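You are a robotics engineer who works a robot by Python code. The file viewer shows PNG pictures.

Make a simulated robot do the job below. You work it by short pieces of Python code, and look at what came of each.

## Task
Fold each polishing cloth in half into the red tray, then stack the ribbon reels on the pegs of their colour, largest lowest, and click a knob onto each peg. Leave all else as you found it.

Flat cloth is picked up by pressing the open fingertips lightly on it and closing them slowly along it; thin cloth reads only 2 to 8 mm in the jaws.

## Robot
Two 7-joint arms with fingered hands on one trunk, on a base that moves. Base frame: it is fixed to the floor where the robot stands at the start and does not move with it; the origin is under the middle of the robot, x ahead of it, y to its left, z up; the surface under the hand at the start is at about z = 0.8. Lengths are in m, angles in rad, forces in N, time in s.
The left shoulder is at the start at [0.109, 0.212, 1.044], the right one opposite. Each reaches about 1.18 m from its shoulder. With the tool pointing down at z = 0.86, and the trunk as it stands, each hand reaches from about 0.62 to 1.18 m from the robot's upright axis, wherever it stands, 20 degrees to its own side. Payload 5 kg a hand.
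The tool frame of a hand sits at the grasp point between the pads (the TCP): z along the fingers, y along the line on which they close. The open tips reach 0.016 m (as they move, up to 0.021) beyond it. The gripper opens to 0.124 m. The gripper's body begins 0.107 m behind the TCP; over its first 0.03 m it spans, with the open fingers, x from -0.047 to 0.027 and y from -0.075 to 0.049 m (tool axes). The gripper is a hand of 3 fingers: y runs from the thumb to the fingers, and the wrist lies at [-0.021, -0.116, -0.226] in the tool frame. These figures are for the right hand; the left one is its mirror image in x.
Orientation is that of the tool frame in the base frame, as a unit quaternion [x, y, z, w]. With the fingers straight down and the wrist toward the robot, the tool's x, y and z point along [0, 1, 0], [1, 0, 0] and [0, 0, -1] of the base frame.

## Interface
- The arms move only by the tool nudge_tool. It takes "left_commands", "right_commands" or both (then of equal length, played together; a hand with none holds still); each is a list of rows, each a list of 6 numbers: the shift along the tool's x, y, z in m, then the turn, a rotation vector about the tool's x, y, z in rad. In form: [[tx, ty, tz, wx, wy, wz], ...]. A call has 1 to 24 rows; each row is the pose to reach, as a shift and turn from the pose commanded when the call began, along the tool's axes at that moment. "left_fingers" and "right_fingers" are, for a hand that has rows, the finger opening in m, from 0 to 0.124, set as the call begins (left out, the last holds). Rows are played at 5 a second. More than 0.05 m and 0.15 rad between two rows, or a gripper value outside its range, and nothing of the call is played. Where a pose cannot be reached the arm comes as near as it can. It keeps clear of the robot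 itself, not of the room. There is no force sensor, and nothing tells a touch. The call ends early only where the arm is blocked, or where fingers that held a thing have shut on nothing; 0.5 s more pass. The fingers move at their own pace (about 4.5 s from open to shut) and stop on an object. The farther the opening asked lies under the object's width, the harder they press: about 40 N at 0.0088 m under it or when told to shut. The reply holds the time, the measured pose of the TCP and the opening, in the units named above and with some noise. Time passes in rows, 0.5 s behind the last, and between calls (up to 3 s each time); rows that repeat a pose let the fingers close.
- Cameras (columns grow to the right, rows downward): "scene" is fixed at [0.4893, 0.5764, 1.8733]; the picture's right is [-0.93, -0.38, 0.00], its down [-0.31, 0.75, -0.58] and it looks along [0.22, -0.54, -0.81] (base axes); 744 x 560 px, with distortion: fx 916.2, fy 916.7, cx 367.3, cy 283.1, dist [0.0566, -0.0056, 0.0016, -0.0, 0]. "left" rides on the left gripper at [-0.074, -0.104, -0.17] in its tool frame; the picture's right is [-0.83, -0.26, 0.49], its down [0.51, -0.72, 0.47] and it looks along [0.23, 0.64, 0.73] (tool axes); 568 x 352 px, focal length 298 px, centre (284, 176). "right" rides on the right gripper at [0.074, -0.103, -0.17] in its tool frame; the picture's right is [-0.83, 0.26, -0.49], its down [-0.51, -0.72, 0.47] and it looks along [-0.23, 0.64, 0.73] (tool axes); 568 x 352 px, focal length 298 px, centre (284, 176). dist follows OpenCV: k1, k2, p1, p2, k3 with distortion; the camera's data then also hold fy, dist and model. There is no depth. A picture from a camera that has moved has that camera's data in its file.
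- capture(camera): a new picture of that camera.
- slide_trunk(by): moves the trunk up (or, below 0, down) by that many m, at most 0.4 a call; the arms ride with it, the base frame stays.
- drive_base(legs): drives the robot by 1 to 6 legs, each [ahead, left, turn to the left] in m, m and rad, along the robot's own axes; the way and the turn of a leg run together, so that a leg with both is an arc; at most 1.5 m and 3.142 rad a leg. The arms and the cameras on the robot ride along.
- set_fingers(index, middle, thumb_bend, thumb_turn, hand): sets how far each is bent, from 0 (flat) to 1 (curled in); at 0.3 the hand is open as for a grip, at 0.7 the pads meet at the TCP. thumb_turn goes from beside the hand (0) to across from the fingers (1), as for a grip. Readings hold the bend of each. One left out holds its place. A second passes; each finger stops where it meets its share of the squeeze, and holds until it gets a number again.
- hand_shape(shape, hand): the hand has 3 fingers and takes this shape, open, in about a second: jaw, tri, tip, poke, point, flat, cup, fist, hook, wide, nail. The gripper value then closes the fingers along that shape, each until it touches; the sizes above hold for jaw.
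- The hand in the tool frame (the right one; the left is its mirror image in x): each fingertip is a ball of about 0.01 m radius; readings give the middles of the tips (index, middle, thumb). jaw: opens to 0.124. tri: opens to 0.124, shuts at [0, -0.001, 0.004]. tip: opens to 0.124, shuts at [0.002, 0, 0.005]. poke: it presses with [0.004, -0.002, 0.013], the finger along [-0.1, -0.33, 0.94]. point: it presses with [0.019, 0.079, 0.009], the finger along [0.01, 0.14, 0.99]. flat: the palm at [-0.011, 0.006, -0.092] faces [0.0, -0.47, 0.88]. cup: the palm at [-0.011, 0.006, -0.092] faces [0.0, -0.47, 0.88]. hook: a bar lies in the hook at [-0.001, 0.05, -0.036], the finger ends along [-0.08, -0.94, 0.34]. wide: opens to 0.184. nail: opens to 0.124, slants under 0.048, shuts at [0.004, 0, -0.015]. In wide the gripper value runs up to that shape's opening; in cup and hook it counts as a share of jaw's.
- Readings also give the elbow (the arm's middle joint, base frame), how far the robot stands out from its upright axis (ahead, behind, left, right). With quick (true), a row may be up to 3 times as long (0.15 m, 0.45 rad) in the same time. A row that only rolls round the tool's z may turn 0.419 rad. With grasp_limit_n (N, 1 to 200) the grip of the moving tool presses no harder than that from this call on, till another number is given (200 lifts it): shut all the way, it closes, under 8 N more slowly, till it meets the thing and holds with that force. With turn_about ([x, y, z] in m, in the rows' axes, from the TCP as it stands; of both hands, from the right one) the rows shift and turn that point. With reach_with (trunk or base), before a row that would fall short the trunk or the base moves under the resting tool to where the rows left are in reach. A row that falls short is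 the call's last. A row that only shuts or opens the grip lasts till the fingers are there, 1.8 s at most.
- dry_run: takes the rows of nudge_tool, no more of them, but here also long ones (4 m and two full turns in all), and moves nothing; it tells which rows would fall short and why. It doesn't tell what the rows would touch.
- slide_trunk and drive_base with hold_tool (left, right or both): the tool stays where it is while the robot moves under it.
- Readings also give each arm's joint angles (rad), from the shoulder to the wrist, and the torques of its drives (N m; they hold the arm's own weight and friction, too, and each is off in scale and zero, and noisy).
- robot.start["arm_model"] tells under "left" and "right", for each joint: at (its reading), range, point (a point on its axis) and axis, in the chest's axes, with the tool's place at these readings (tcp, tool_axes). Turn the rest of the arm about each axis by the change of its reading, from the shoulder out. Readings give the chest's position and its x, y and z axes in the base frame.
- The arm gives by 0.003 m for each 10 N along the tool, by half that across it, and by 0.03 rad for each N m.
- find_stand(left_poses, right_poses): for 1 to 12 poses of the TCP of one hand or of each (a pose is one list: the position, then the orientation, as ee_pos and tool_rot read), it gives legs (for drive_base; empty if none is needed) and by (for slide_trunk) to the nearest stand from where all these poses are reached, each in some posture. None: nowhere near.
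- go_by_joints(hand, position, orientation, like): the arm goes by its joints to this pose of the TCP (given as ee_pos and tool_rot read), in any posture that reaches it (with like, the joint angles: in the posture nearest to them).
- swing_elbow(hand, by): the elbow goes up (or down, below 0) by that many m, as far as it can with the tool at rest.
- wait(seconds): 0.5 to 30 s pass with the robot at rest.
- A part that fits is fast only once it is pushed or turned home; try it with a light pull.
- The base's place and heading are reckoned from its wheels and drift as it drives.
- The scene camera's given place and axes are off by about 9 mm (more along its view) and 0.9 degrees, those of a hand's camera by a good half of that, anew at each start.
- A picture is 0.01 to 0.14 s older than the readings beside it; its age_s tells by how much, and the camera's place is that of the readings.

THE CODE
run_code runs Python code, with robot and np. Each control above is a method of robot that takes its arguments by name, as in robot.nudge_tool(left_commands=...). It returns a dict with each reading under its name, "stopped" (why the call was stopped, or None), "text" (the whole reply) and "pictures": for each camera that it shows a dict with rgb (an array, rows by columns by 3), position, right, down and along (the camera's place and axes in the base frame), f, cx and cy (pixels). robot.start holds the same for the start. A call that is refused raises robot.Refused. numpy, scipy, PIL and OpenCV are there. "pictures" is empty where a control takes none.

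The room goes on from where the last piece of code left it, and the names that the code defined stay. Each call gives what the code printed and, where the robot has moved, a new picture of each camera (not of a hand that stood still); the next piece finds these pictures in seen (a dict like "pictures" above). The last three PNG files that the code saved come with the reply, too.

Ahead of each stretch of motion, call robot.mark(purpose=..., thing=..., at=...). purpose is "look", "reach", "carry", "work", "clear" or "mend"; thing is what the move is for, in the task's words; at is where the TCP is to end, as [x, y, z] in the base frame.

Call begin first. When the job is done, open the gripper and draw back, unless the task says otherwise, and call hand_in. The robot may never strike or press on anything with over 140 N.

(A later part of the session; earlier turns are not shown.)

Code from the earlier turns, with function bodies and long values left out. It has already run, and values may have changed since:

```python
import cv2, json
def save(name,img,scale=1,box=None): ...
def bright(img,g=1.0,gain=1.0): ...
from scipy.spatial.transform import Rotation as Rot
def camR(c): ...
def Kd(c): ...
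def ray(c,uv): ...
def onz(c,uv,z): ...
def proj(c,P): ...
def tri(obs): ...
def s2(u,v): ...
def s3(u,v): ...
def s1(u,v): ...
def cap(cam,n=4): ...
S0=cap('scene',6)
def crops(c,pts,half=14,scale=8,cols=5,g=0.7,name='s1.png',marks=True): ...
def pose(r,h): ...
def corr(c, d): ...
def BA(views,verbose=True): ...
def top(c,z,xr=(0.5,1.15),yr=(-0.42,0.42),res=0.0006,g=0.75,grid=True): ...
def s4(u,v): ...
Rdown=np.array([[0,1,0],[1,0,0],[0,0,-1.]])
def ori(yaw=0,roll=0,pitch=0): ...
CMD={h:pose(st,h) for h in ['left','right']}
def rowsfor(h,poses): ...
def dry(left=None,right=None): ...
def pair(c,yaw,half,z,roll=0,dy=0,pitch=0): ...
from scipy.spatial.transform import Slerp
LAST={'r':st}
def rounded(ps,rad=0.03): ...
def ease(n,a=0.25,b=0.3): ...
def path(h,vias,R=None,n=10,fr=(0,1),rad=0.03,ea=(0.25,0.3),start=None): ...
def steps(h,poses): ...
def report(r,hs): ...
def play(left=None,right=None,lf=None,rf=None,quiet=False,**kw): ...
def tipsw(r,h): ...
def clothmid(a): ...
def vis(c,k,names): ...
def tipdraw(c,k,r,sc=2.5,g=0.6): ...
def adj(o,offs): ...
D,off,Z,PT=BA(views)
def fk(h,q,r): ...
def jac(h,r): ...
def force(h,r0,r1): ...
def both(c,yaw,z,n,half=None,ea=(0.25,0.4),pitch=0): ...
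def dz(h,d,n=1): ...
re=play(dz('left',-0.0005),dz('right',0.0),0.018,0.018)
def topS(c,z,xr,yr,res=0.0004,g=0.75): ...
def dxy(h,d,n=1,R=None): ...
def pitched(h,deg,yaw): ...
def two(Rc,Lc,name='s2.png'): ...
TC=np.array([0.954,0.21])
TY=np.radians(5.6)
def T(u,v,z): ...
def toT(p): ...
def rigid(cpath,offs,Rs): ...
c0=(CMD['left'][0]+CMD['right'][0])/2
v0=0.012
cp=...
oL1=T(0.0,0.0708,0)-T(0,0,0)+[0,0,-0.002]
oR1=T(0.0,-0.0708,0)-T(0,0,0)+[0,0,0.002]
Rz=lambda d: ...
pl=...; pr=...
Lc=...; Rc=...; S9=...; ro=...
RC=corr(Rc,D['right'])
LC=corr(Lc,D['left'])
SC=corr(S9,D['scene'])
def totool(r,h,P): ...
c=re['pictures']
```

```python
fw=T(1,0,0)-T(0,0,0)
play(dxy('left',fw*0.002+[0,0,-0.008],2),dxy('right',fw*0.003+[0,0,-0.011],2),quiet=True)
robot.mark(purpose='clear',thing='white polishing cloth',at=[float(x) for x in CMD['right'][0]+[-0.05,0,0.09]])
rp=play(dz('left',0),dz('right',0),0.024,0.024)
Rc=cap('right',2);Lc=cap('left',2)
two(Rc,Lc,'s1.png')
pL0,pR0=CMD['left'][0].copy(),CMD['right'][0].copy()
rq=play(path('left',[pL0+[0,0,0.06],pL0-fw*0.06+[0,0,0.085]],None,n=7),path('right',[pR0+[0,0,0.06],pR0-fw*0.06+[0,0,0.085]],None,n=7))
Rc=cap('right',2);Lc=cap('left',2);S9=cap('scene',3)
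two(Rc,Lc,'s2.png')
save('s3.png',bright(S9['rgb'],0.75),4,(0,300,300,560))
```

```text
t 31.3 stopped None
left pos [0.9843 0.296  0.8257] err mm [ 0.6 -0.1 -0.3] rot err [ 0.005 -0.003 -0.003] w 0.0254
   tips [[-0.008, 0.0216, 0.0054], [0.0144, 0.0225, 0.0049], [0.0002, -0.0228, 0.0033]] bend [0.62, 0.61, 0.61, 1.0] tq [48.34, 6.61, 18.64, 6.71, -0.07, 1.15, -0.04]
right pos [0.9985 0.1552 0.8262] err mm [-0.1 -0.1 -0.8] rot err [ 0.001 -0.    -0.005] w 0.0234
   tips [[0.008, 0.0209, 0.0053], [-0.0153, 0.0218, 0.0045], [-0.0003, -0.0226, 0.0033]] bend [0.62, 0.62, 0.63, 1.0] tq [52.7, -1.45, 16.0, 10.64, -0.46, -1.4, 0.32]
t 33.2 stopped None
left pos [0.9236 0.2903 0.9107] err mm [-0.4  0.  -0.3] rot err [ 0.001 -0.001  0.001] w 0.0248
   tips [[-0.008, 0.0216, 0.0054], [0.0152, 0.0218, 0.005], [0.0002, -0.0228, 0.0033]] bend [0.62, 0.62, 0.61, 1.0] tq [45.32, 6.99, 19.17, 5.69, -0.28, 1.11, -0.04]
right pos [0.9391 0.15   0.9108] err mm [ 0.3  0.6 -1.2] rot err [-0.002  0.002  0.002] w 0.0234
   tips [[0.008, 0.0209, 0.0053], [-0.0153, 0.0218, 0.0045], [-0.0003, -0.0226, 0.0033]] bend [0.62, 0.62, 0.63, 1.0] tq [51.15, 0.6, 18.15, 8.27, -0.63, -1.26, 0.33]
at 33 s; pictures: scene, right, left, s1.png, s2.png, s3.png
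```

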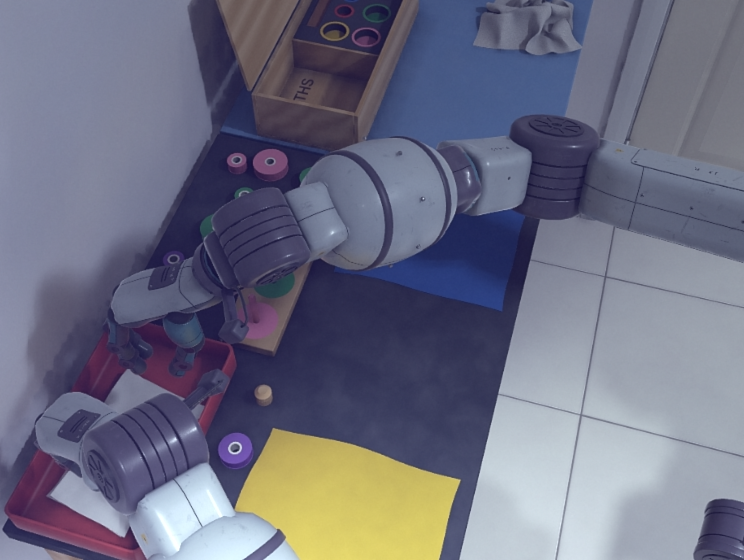

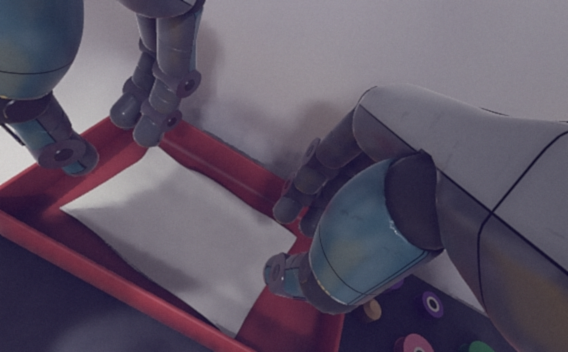

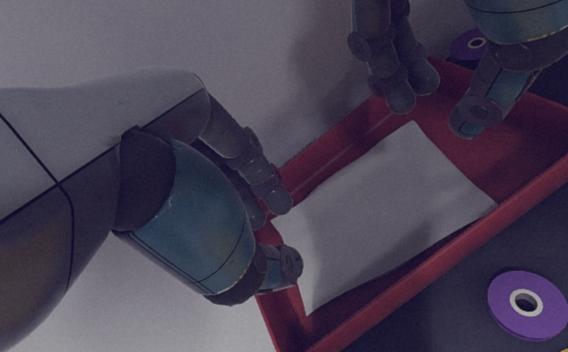

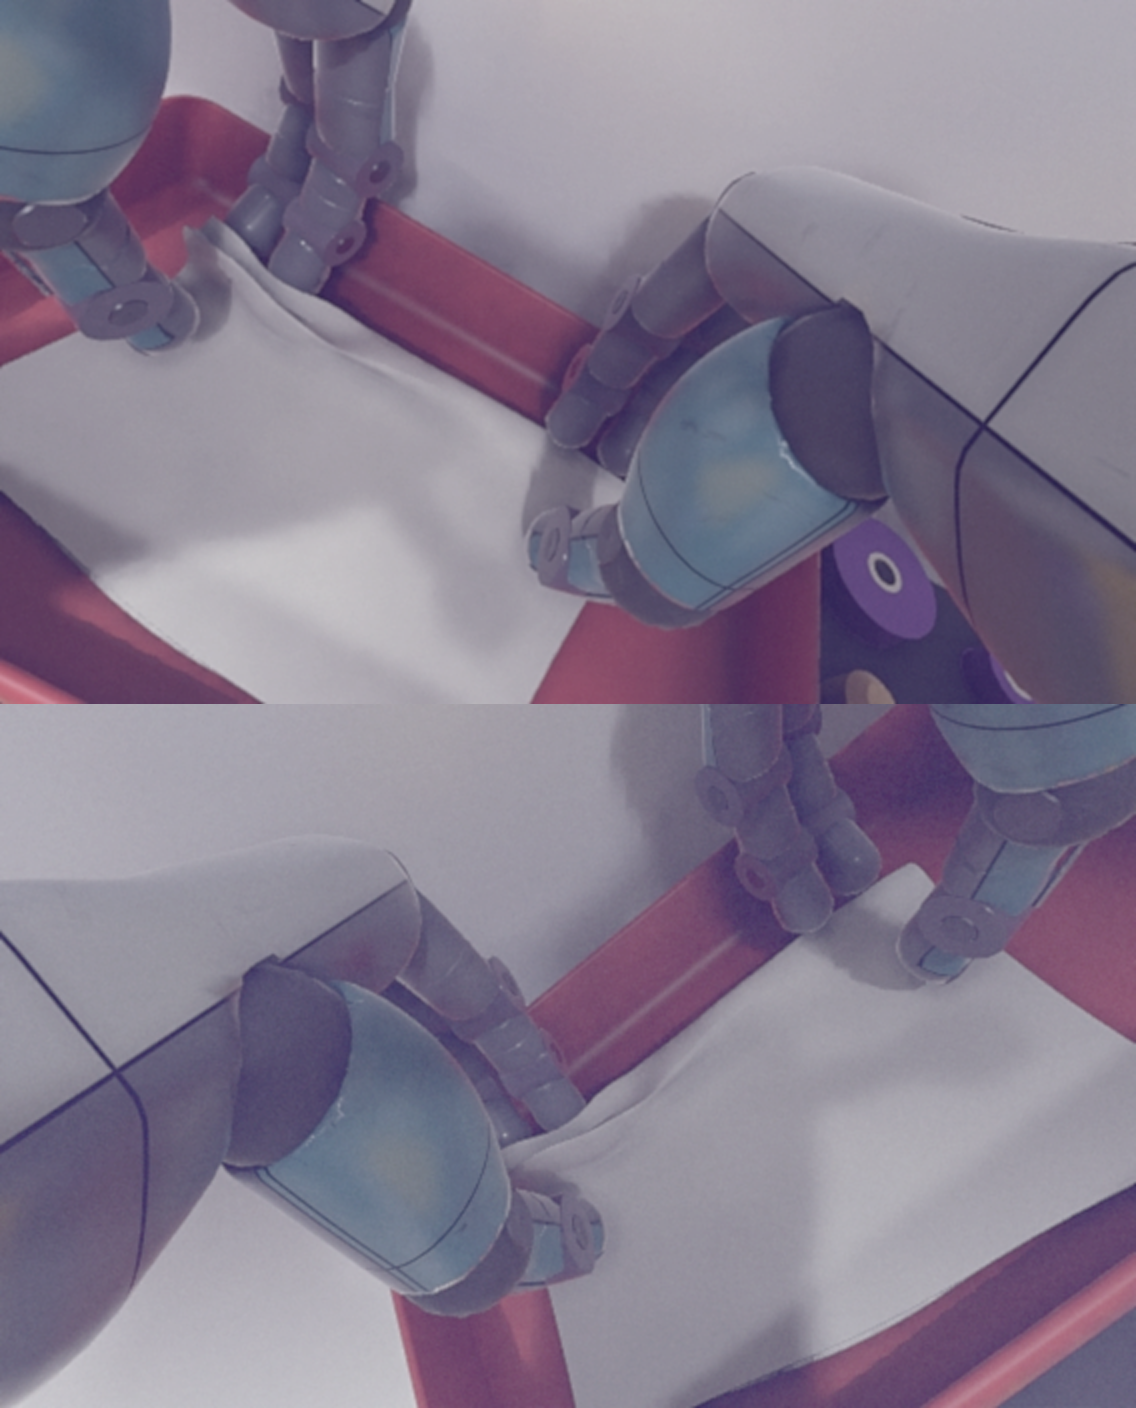

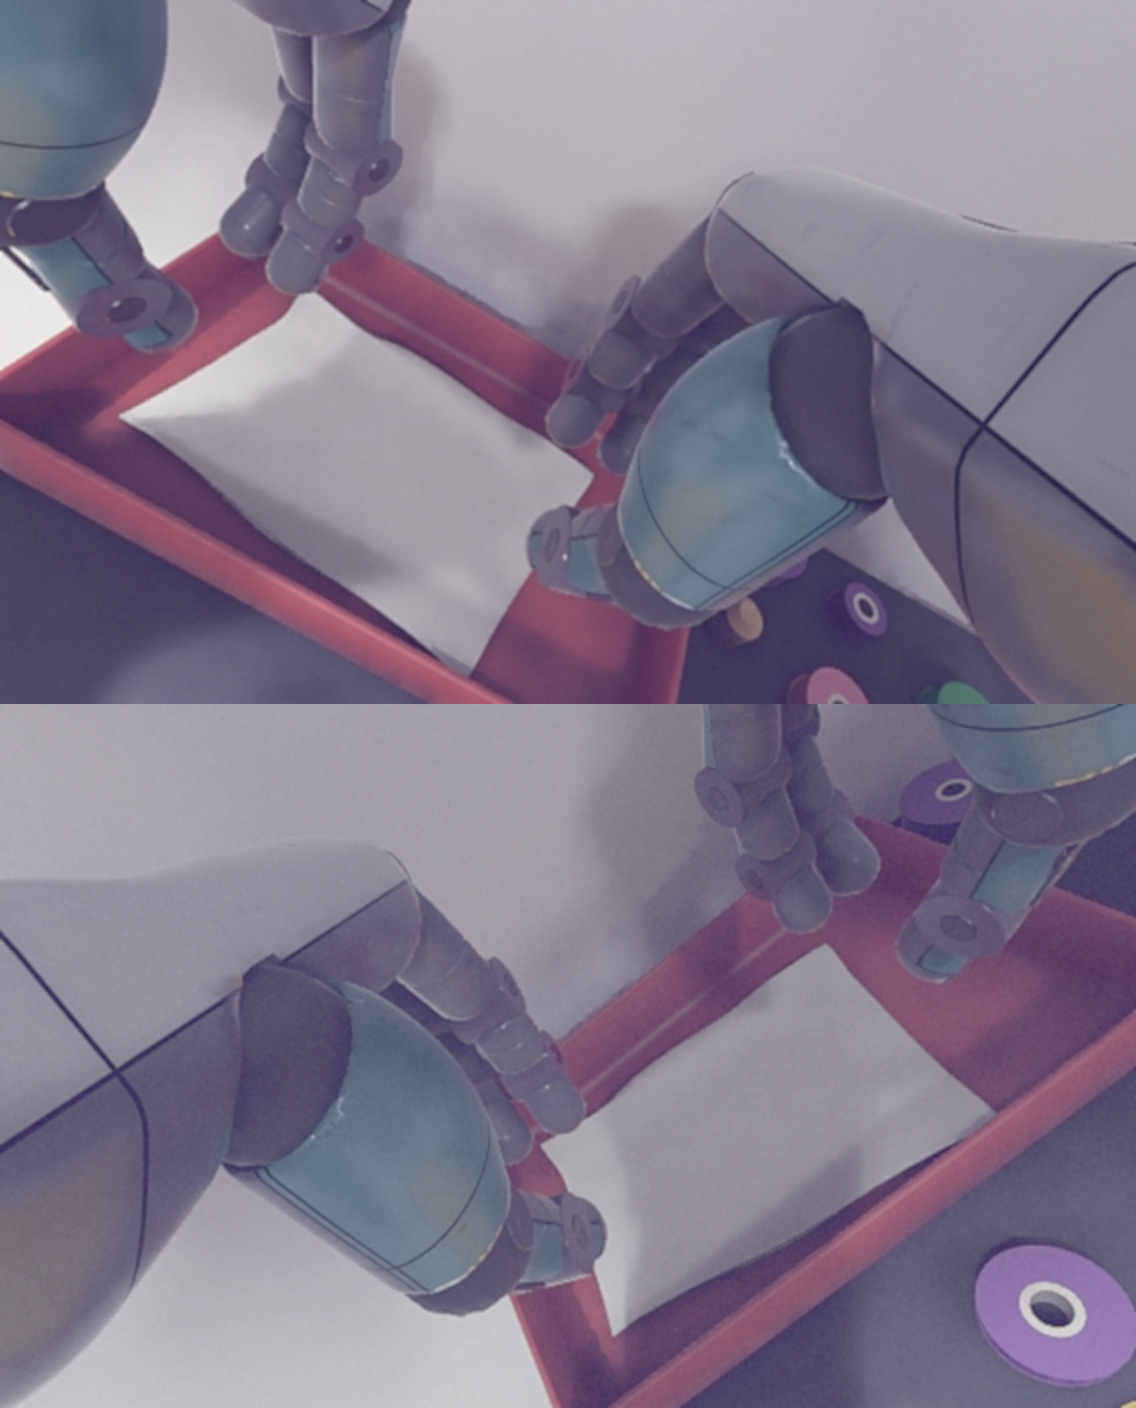

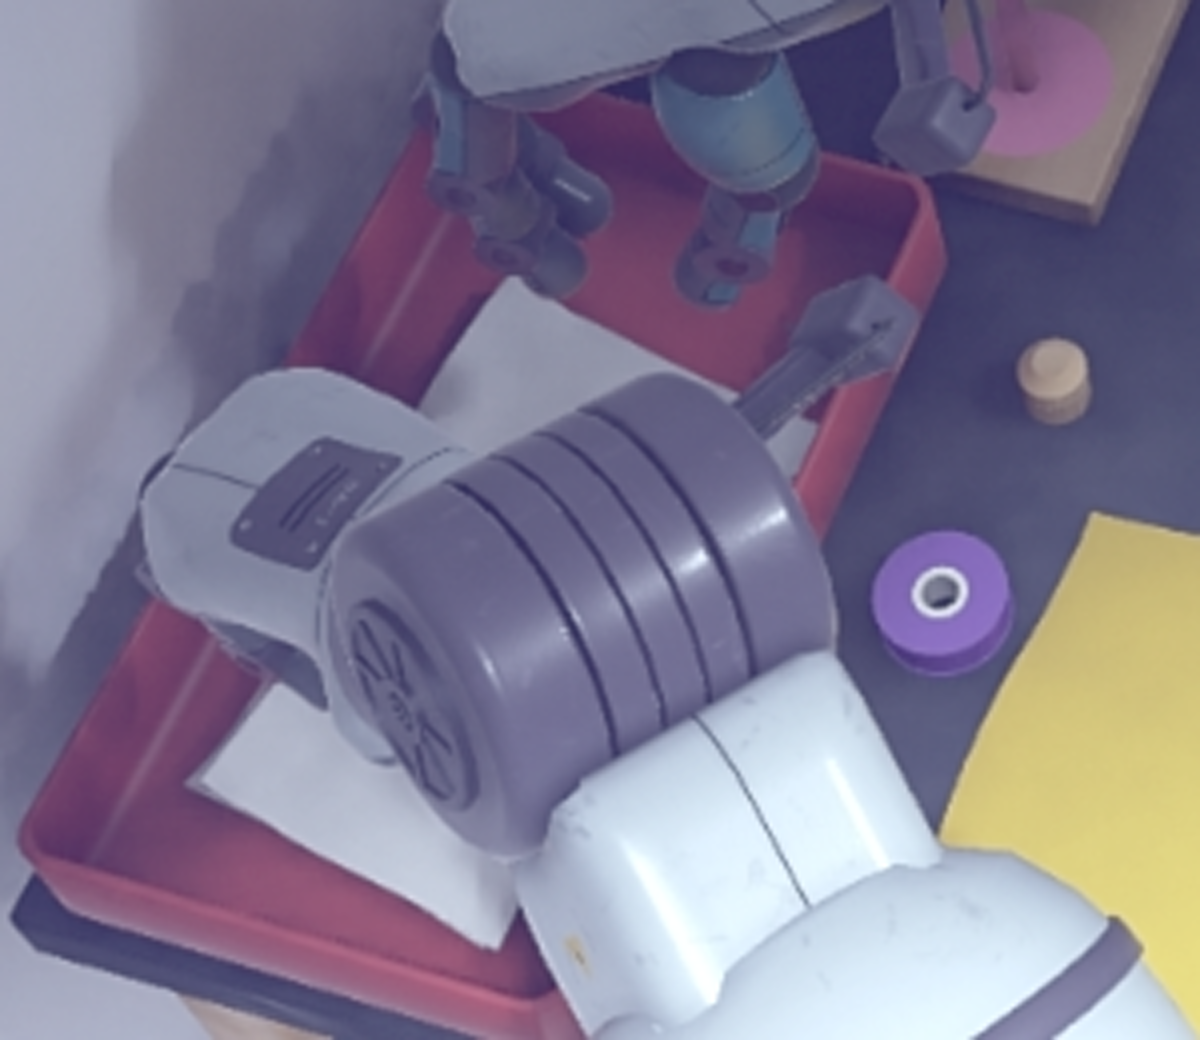

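```python
RC=corr(Rc,D['right']);LC=corr(Lc,D['left']);SC=corr(S9,D['scene'])
for n,o in [('fold R',[(RC,(296.5,236.5)),(LC,(413,119.5)),(SC,s4(514,276))]),('fold L',[(LC,(271,220)),(SC,s4(186,784))]),('end L',[(RC,(59.5,208)),(LC,(306.5,316)),(SC,s4(496,948))]),('end R',[(RC,(235,337)),(LC,(498,203.5)),(SC,s4(818,422))])]:
    P,e=tri(o); print(n,P,toT(P),np.round(e,4))
for n,o,h in [('R idx DIP',[(LC,(378,89)),(SC,s4(500,257))],'right'),('R idx PIP',[(LC,(358.5,46.5)),(SC,s4(452,190))],'right'),
   ('L idx DIP',[(RC,(171.5,120.5)),(LC,(277,178))],'left'),('L idx PIP',[(RC,(190,84.5)),(LC,(251,139))],'left')]:
    P,e=tri(o); print(n,totool(rq,h,P),np.round(e,4))
for n,uv in [('rim nr',s4(927,180)),('rim nl',s4(555,1008)),('rim fl',s4(19,838))]:
    print(n,onz(SC,uv,0.846),toT(onz(SC,uv,0.846)))
for n,uv in [('rim nr',s4(950,184)),('rim nl',s4(590,1020)),('rim fl',s4(52,858))]:
    print(n,toT(onz(SC,uv,0.846)))
save('s1.png',np.hstack([top(RC,0.808,(0.84,1.08),(0.06,0.38),0.0004,0.9),top(LC,0.808,(0.84,1.08),(0.06,0.38),0.0004,0.6)]))
save('s2.png',topS(S9,0.802,(0.52,0.86),(0.08,0.36)))
```

```text
fold R [1.0118 0.1317 0.8231] [ 0.0499 -0.0835] [0.0008 0.0004 0.0004]
fold L [1.0131 0.3184 0.8182] [0.0694 0.1021] [0.0006 0.0006]
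end L [0.9056 0.3254 0.8076] [-0.0369  0.1196] [0.0008 0.001  0.0003]
end R [0.8997 0.1369 0.8081] [-0.0612 -0.0675] [0.0001 0.0005 0.0004]
R idx DIP [ 0.0187  0.0326 -0.0115] [0.0005 0.0005]
R idx PIP [ 0.0212  0.0431 -0.0436] [0.0005 0.0005]
L idx DIP [-0.0172  0.0385 -0.0082] [0.001 0.001]
L idx PIP [-0.0216  0.0483 -0.0421] [0.0011 0.0011]
rim nr [0.8939 0.0604 0.846 ] [-0.0744 -0.1431]
rim nl [0.8661 0.343  0.846 ] [-0.0745  0.1409]
rim fl [1.035  0.3562 0.846 ] [0.0949 0.1376]
rim nr [-0.0821 -0.1437]
rim nl [-0.0854  0.1413]
rim fl [0.0828 0.1404]
at 33 s; pictures: s1.png, s2.png
```

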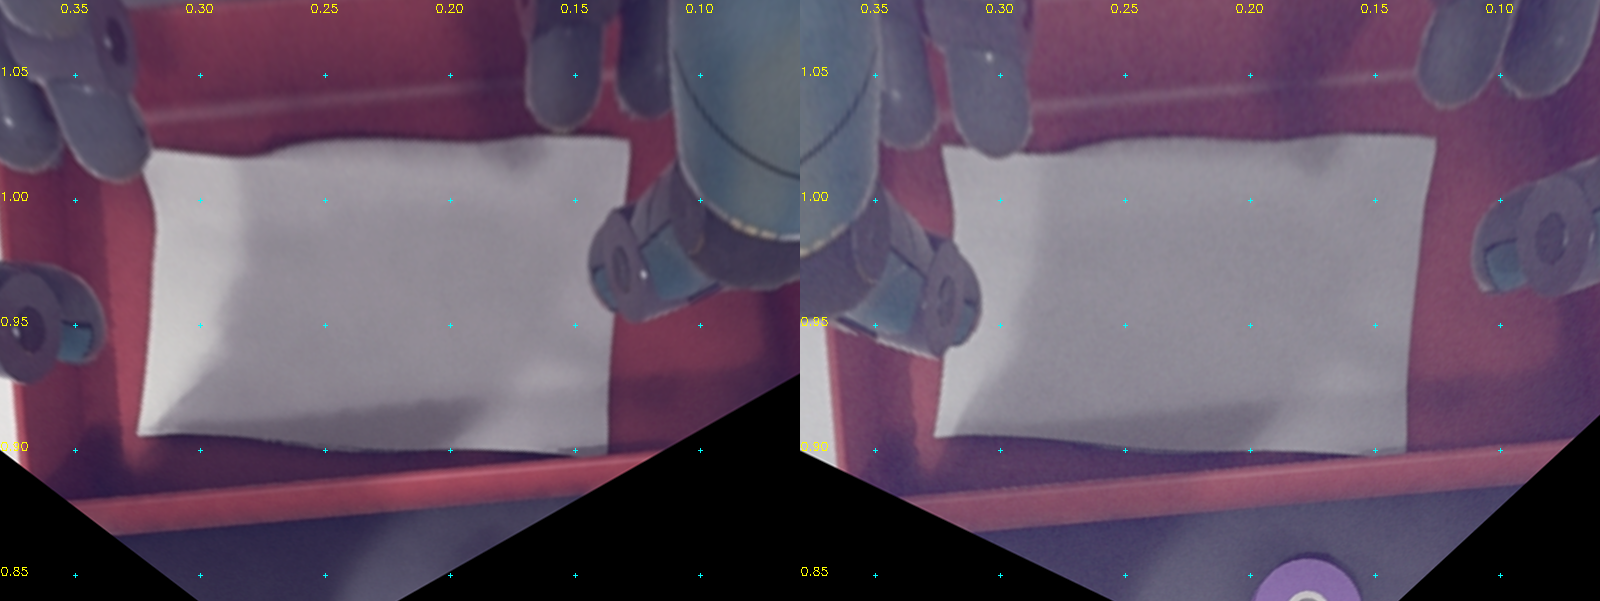

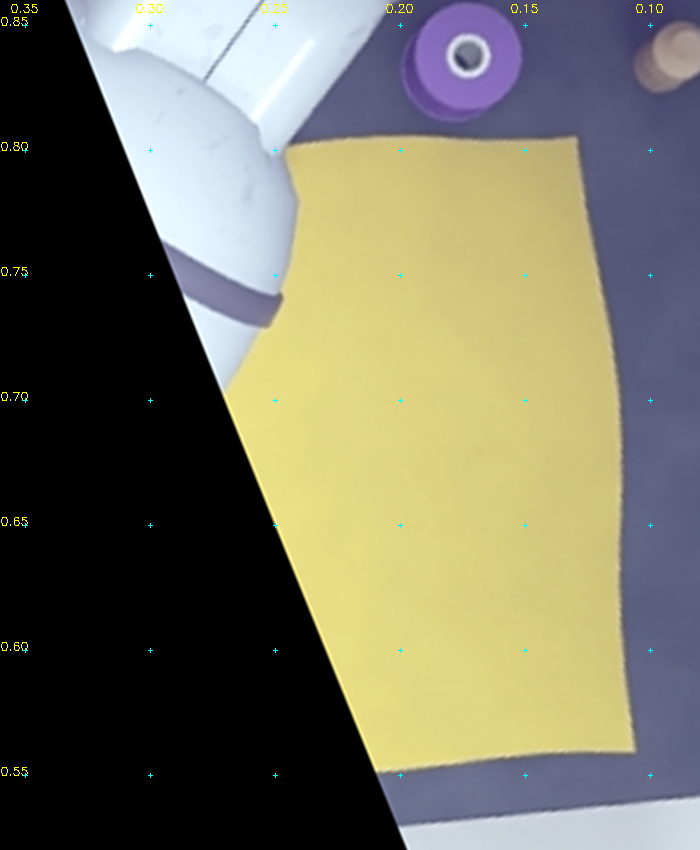

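```python
TC=np.array([0.9635,0.211])
ROLL,DY,HALF,PITCH=1,11,0.077,-2
cy,yy=np.array([0.674,0.208]),5.2
a=pair(cy,yy,HALF,0.85,ROLL,DY,PITCH)
pl=path('left',[a[0][0]+[0.03,0,0.045],a[0][0]],a[0][1],n=12,fr=(0,0.8),rad=0.05)
pr=path('right',[a[1][0]+[0.03,0,0.045],a[1][0]],a[1][1],n=12,fr=(0,0.8),rad=0.05)
def camgap(pl,pr):
    return min(np.linalg.norm((l[0]+l[1]@np.array([-0.0765,-0.11,-0.177]))-(r[0]+r[1]@np.array([0.0765,-0.11,-0.177]))) for l,r in zip(pl,pr))
print(steps('left',pl),steps('right',pr),dry(pl,pr).split('\n')[0],camgap(pl,pr),camgap([CMD['left']],[CMD['right']]))
robot.mark(purpose='reach',thing='yellow polishing cloth',at=[float(a[1][0][0]),float(a[1][0][1]),0.813])
r=play(pl,pr,0.042,0.042)
Rc=cap('right',3);Lc=cap('left',3);S9=cap('scene',3)
RC=corr(Rc,D['right']);LC=corr(Lc,D['left']);SC=corr(S9,D['scene'])
def trio(xr,yr,z=0.802,name='s1.png',res=0.0005):
    ims=[top(SC,z,xr,yr,res,0.8),top(RC,z,xr,yr,res,0.8),top(LC,z,xr,yr,res,0.6)]
    for im in ims:
        for h in ['left','right']:
            for w in tipsw(LAST['r'],h): cv2.circle(im,(int((yr[1]-w[1])/res),int((xr[1]-w[0])/res)),4,(255,0,0),1)
    save(name,np.hstack(ims))
trio((0.52,0.84),(0.07,0.35))
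```

```text
(np.float64(0.030914426659878067), 0.004492800826116948) (np.float64(0.03109348961089105), 0.02148294494047148) every row is in reach 0.05375693762441876 0.05781059639335464
t 36.1 stopped None
left pos [0.6675 0.2845 0.8501] err mm [ 0.5 -0.2  0.1] rot err [ 0.001 -0.001 -0.001] w 0.0399
   tips [[-0.0078, 0.0309, 0.0045], [0.0159, 0.0308, 0.0048], [-0.0005, -0.0307, 0.0031]] bend [0.56, 0.56, 0.57, 1.0] tq [26.6, 14.49, 18.72, 2.13, -0.83, 0.82, 0.04]
right pos [0.6811 0.1318 0.8488] err mm [ 0.1  0.5 -1.2] rot err [0.003 0.001 0.001] w 0.0403
   tips [[0.008, 0.0306, 0.0051], [-0.0152, 0.031, 0.0053], [0.0, -0.0321, 0.0045]] bend [0.56, 0.56, 0.57, 1.0] tq [39.96, 0.12, 18.65, 5.13, -0.99, -0.71, 0.29]
at 36 s; pictures: scene, right, left, s1.png
```

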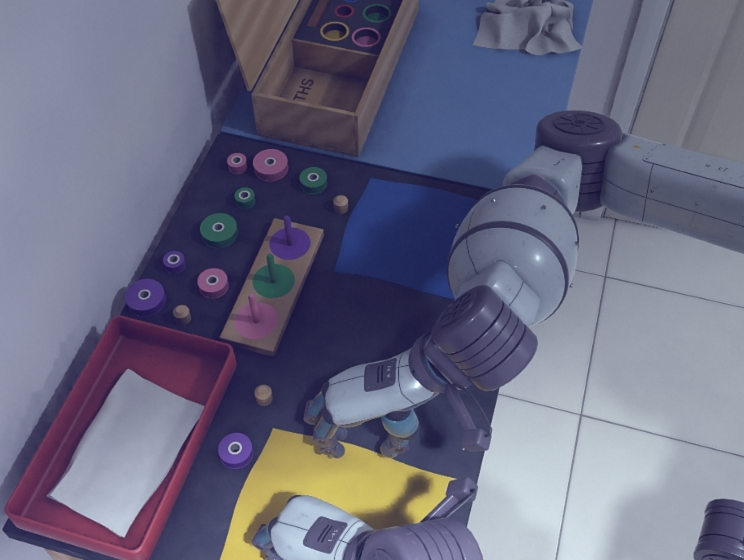

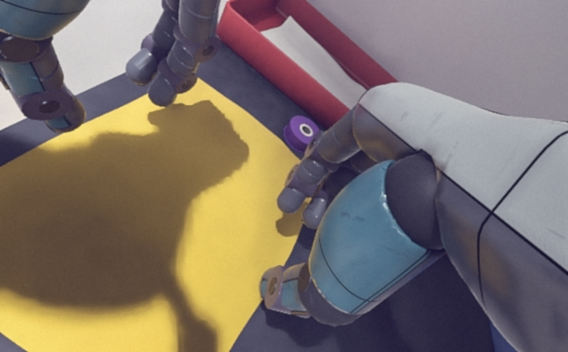

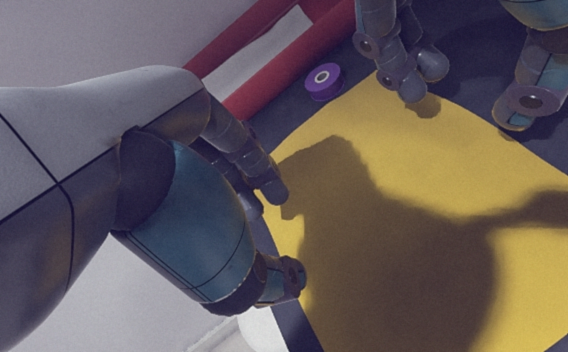

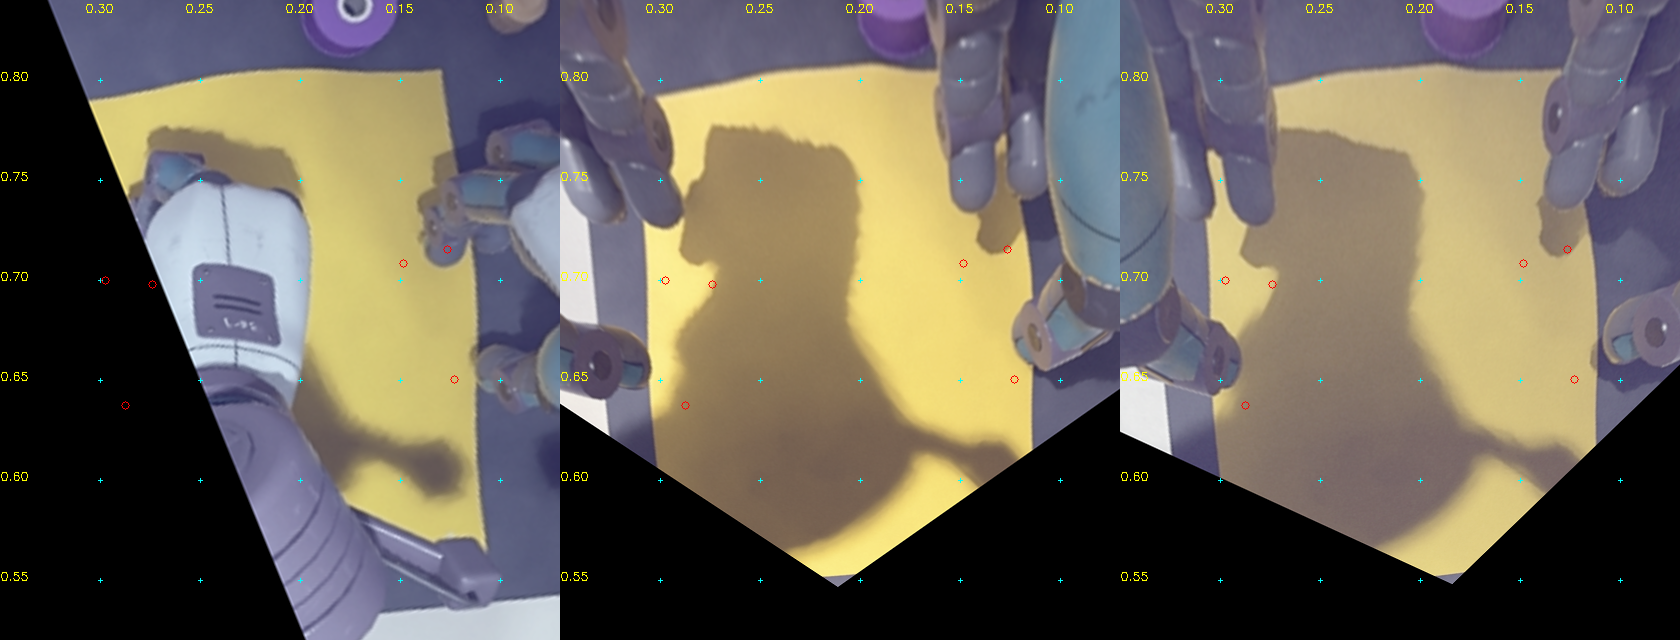

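```python
def to(h,p,n,R=None,ea=(0.25,0.5)): return path(h,[p],R,n=n,ea=ea)
pL=np.array([0.668,0.283,0.82]);pR=np.array([0.681,0.1323,0.82])
ra=play(to('left',pL,4,pitched('left',-0.7,yy)),to('right',pR,4),quiet=True)
rb=play(dz('left',-0.0085,2),dz('right',-0.0065,2))
for h in ['left','right']: print(h,force(h,ra,rb),tipsw(rb,h))
```

```text
t 38.1 stopped None
left pos [0.6671 0.283  0.8125] err mm [-0.9  0.   1. ] rot err [ 0.002  0.005 -0.004] w 0.0399
   tips [[-0.0078, 0.0309, 0.0045], [0.0159, 0.0308, 0.0048], [-0.0005, -0.0307, 0.0031]] bend [0.56, 0.56, 0.57, 1.0] tq [24.61, 15.58, 17.9, 2.87, -0.55, 0.61, -0.05]
right pos [0.6812 0.1324 0.8143] err mm [0.2 0.1 0.8] rot err [0.003 0.004 0.001] w 0.0406
   tips [[0.008, 0.0306, 0.0051], [-0.0152, 0.031, 0.0053], [0.0, -0.0321, 0.0045]] bend [0.56, 0.56, 0.57, 1.0] tq [37.43, 0.2, 16.59, 5.6, -0.68, -0.49, 0.26]
left [0.9718 0.1815 1.3919] [[0.6972 0.2719 0.8094]
 [0.6996 0.2955 0.8088]
 [0.6367 0.2856 0.8081]]
right [ 0.1228 -0.2754  3.1773] [[0.7084 0.1488 0.8103]
 [0.7153 0.1266 0.8097]
 [0.6505 0.1236 0.8088]]
at 38 s; pictures: scene, right, left
```

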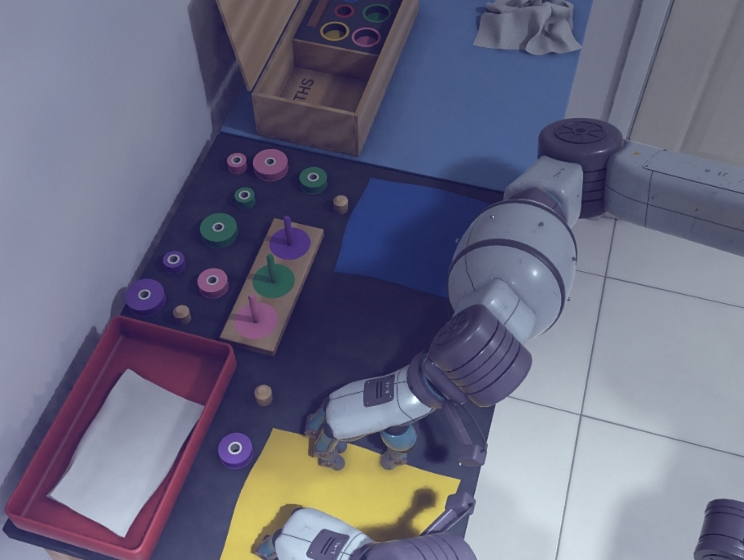

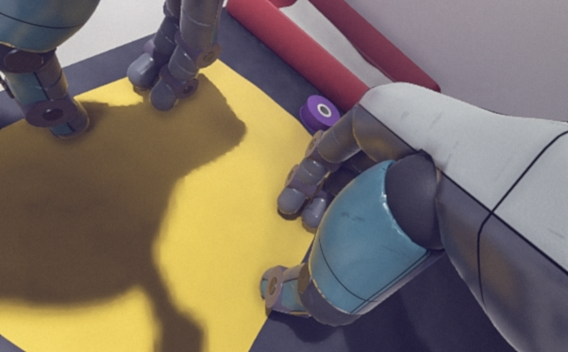

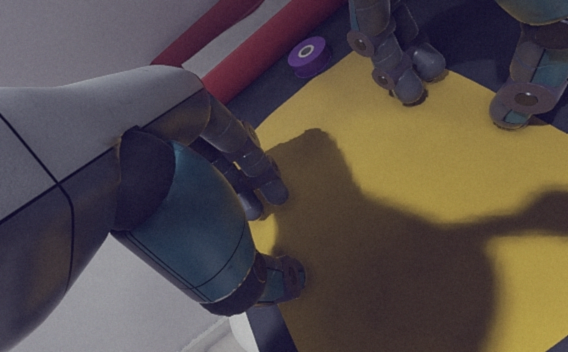

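```python
robot.mark(purpose='work',thing='yellow polishing cloth',at=[float(x) for x in CMD['right'][0]])
rc=play(dz('left',-0.002),dz('right',-0.0016))
for h in ['left','right']: print(h,force(h,ra,rc))
rd=play(dz('left',0),dz('right',0),0.0,0.0)
for h in ['left','right']: print(h,force(h,ra,rd))
def look3(n=3):
    global Rc,Lc,S9,RC,LC,SC
    Rc=cap('right',n);Lc=cap('left',n);S9=cap('scene',n)
    RC=corr(Rc,D['right']);LC=corr(Lc,D['left']);SC=corr(S9,D['scene'])
look3();trio((0.52,0.84),(0.07,0.35));two(Rc,Lc)
```

```text
t 38.7 stopped None
left pos [0.6675 0.2831 0.8128] err mm [-0.5  0.1  3.3] rot err [ 0.002  0.008 -0.004] w 0.0399
   tips [[-0.0078, 0.0309, 0.0045], [0.0159, 0.0308, 0.0048], [0.0, -0.0314, 0.004]] bend [0.56, 0.56, 0.57, 1.0] tq [22.48, 15.46, 15.04, 1.97, -0.48, 0.35, -0.15]
right pos [0.6806 0.1322 0.8142] err mm [-0.4 -0.1  2.3] rot err [0.001 0.005 0.001] w 0.0406
   tips [[0.008, 0.0306, 0.0051], [-0.0152, 0.031, 0.0053], [0.0001, -0.0311, 0.004]] bend [0.56, 0.56, 0.57, 1.0] tq [36.22, 0.36, 15.2, 5.21, -0.53, -0.39, 0.22]
left [-0.7193  0.1926  6.6022]
right [-0.2882 -0.5752  5.6627]
t 42.1 stopped None
left pos [0.6673 0.2833 0.8123] err mm [-0.7  0.3  2.8] rot err [ 0.004  0.003 -0.004] w 0.0
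   tips [[-0.0093, 0.0, 0.0037], [0.0163, 0.0008, 0.0046], [0.0028, -0.009, 0.0033]] bend [0.71, 0.71, 0.7, 1.0] tq [23.03, 15.37, 16.43, 1.81, -0.6, 0.43, -0.06]
right pos [0.6802 0.1325 0.8131] err mm [-0.8  0.2  1.2] rot err [0.003 0.004 0.001] w 0.0
   tips [[0.0096, 0.003, 0.0046], [-0.0159, -0.0015, 0.0026], [-0.0004, -0.0063, 0.0028]] bend [0.7, 0.72, 0.7, 1.0] tq [37.6, 2.28, 16.96, 5.54, -1.25, -0.66, 0.31]
left [-0.8581  0.0475  5.0493]
right [-2.1077  0.0834  3.1837]
at 42 s; pictures: scene, right, left, s1.png, s2.png
```

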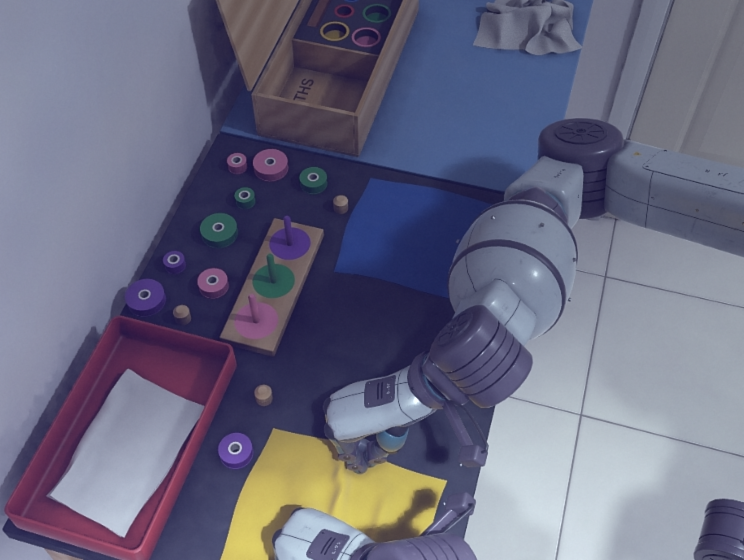

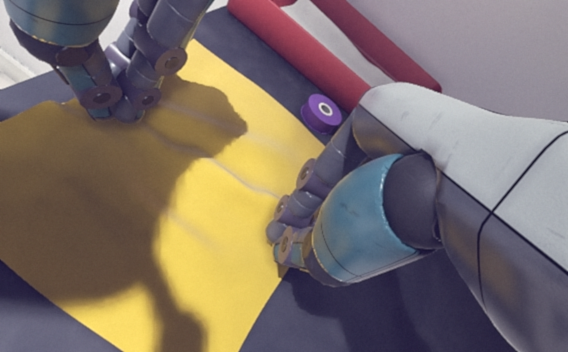

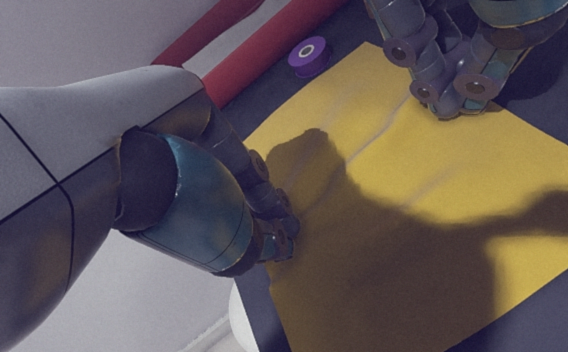

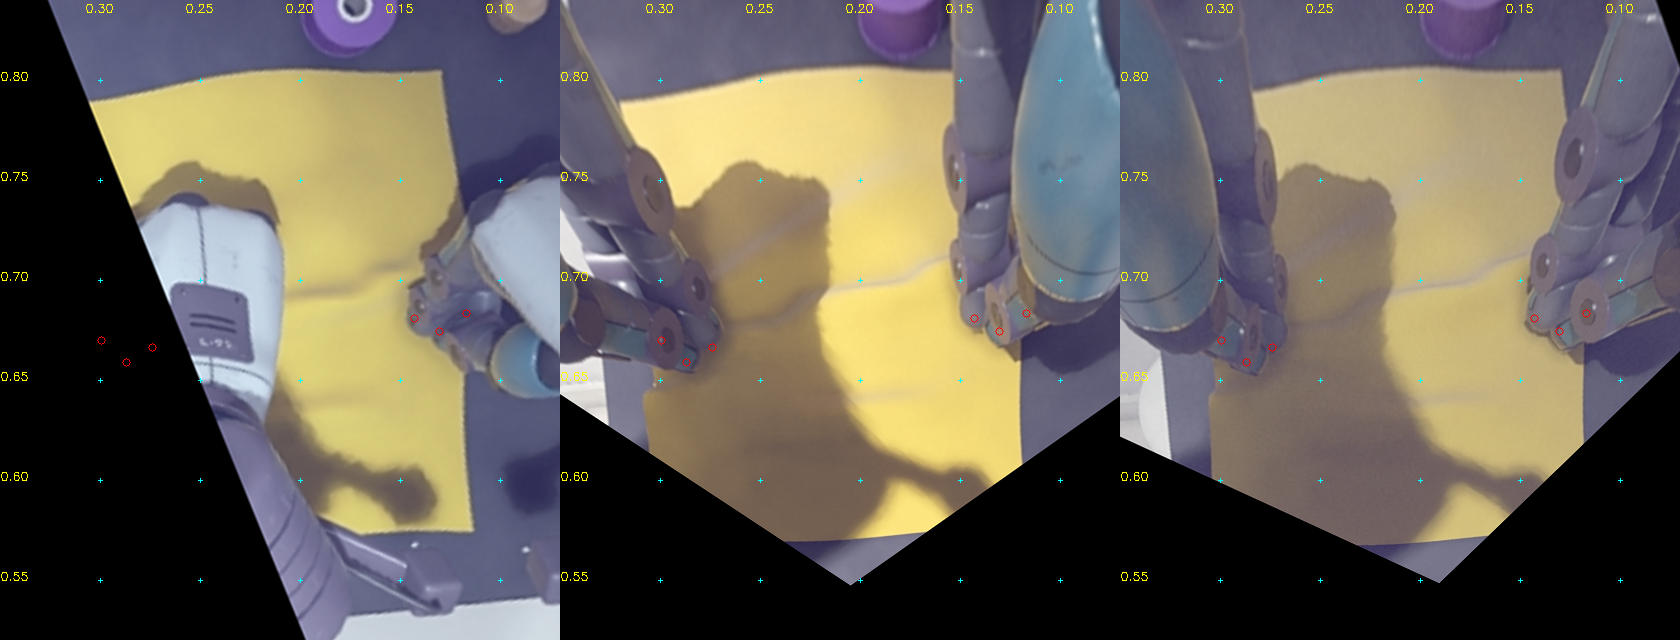

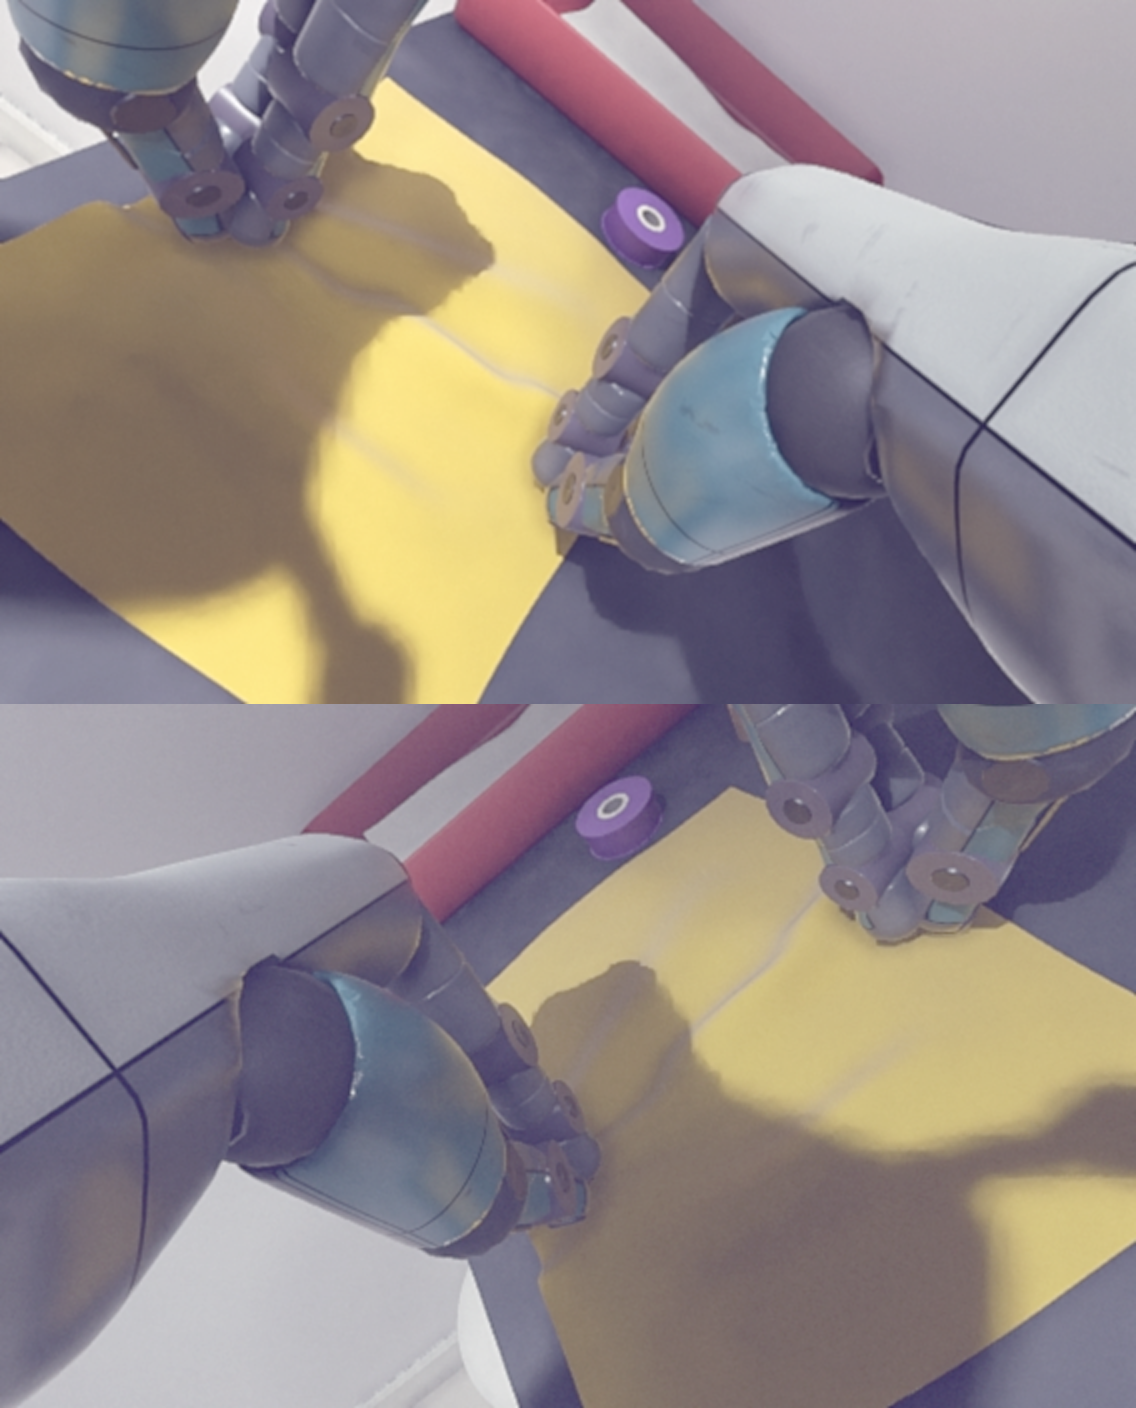

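```python
robot.mark(purpose='mend',thing='yellow polishing cloth',at=[0.688,0.132,0.811])
pL=np.array([0.673,0.2825,0.821]);pR=np.array([0.688,0.1335,0.822])
pl=path('left',[CMD['left'][0]+[0,0,0.010],pL],pitched('left',1.2,yy),n=3,ea=(0.01,0.3));pr=path('right',[CMD['right'][0]+[0,0,0.009],pR],pitched('right',1.2,yy),n=3,ea=(0.01,0.3))
play(pl,pr,quiet=True)
ra=play(dz('left',-0.001),dz('right',-0.001),0.055,0.055)
look3();trio((0.52,0.84),(0.07,0.35));two(Rc,Lc)
for h in ['left','right']: print(tipsw(ra,h))
```

```text
t 44.5 stopped None
left pos [0.6731 0.2828 0.8201] err mm [0.1 0.3 0.1] rot err [ 0.001 -0.003 -0.002] w 0.0531
   tips [[-0.0092, 0.0364, 0.0051], [0.0152, 0.0374, 0.0051], [-0.0002, -0.0376, 0.0037]] bend [0.52, 0.52, 0.54, 1.0] tq [26.42, 14.87, 19.05, 2.82, -0.72, 0.86, 0.01]
right pos [0.6879 0.1333 0.8212] err mm [-0.1 -0.2  0.2] rot err [-0.002  0.001  0.002] w 0.0545
   tips [[0.0079, 0.0387, 0.0047], [-0.0159, 0.0371, 0.0053], [0.0001, -0.039, 0.004]] bend [0.51, 0.52, 0.53, 1.0] tq [38.51, 0.56, 17.18, 5.9, -0.89, -0.56, 0.31]
[[0.7085 0.2698 0.8162]
 [0.712  0.294  0.8158]
 [0.6358 0.2864 0.8153]]
[[0.7229 0.1518 0.8172]
 [0.728  0.1285 0.8161]
 [0.6505 0.1226 0.8167]]
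at 45 s; pictures: scene, right, left, s1.png, s2.png
```

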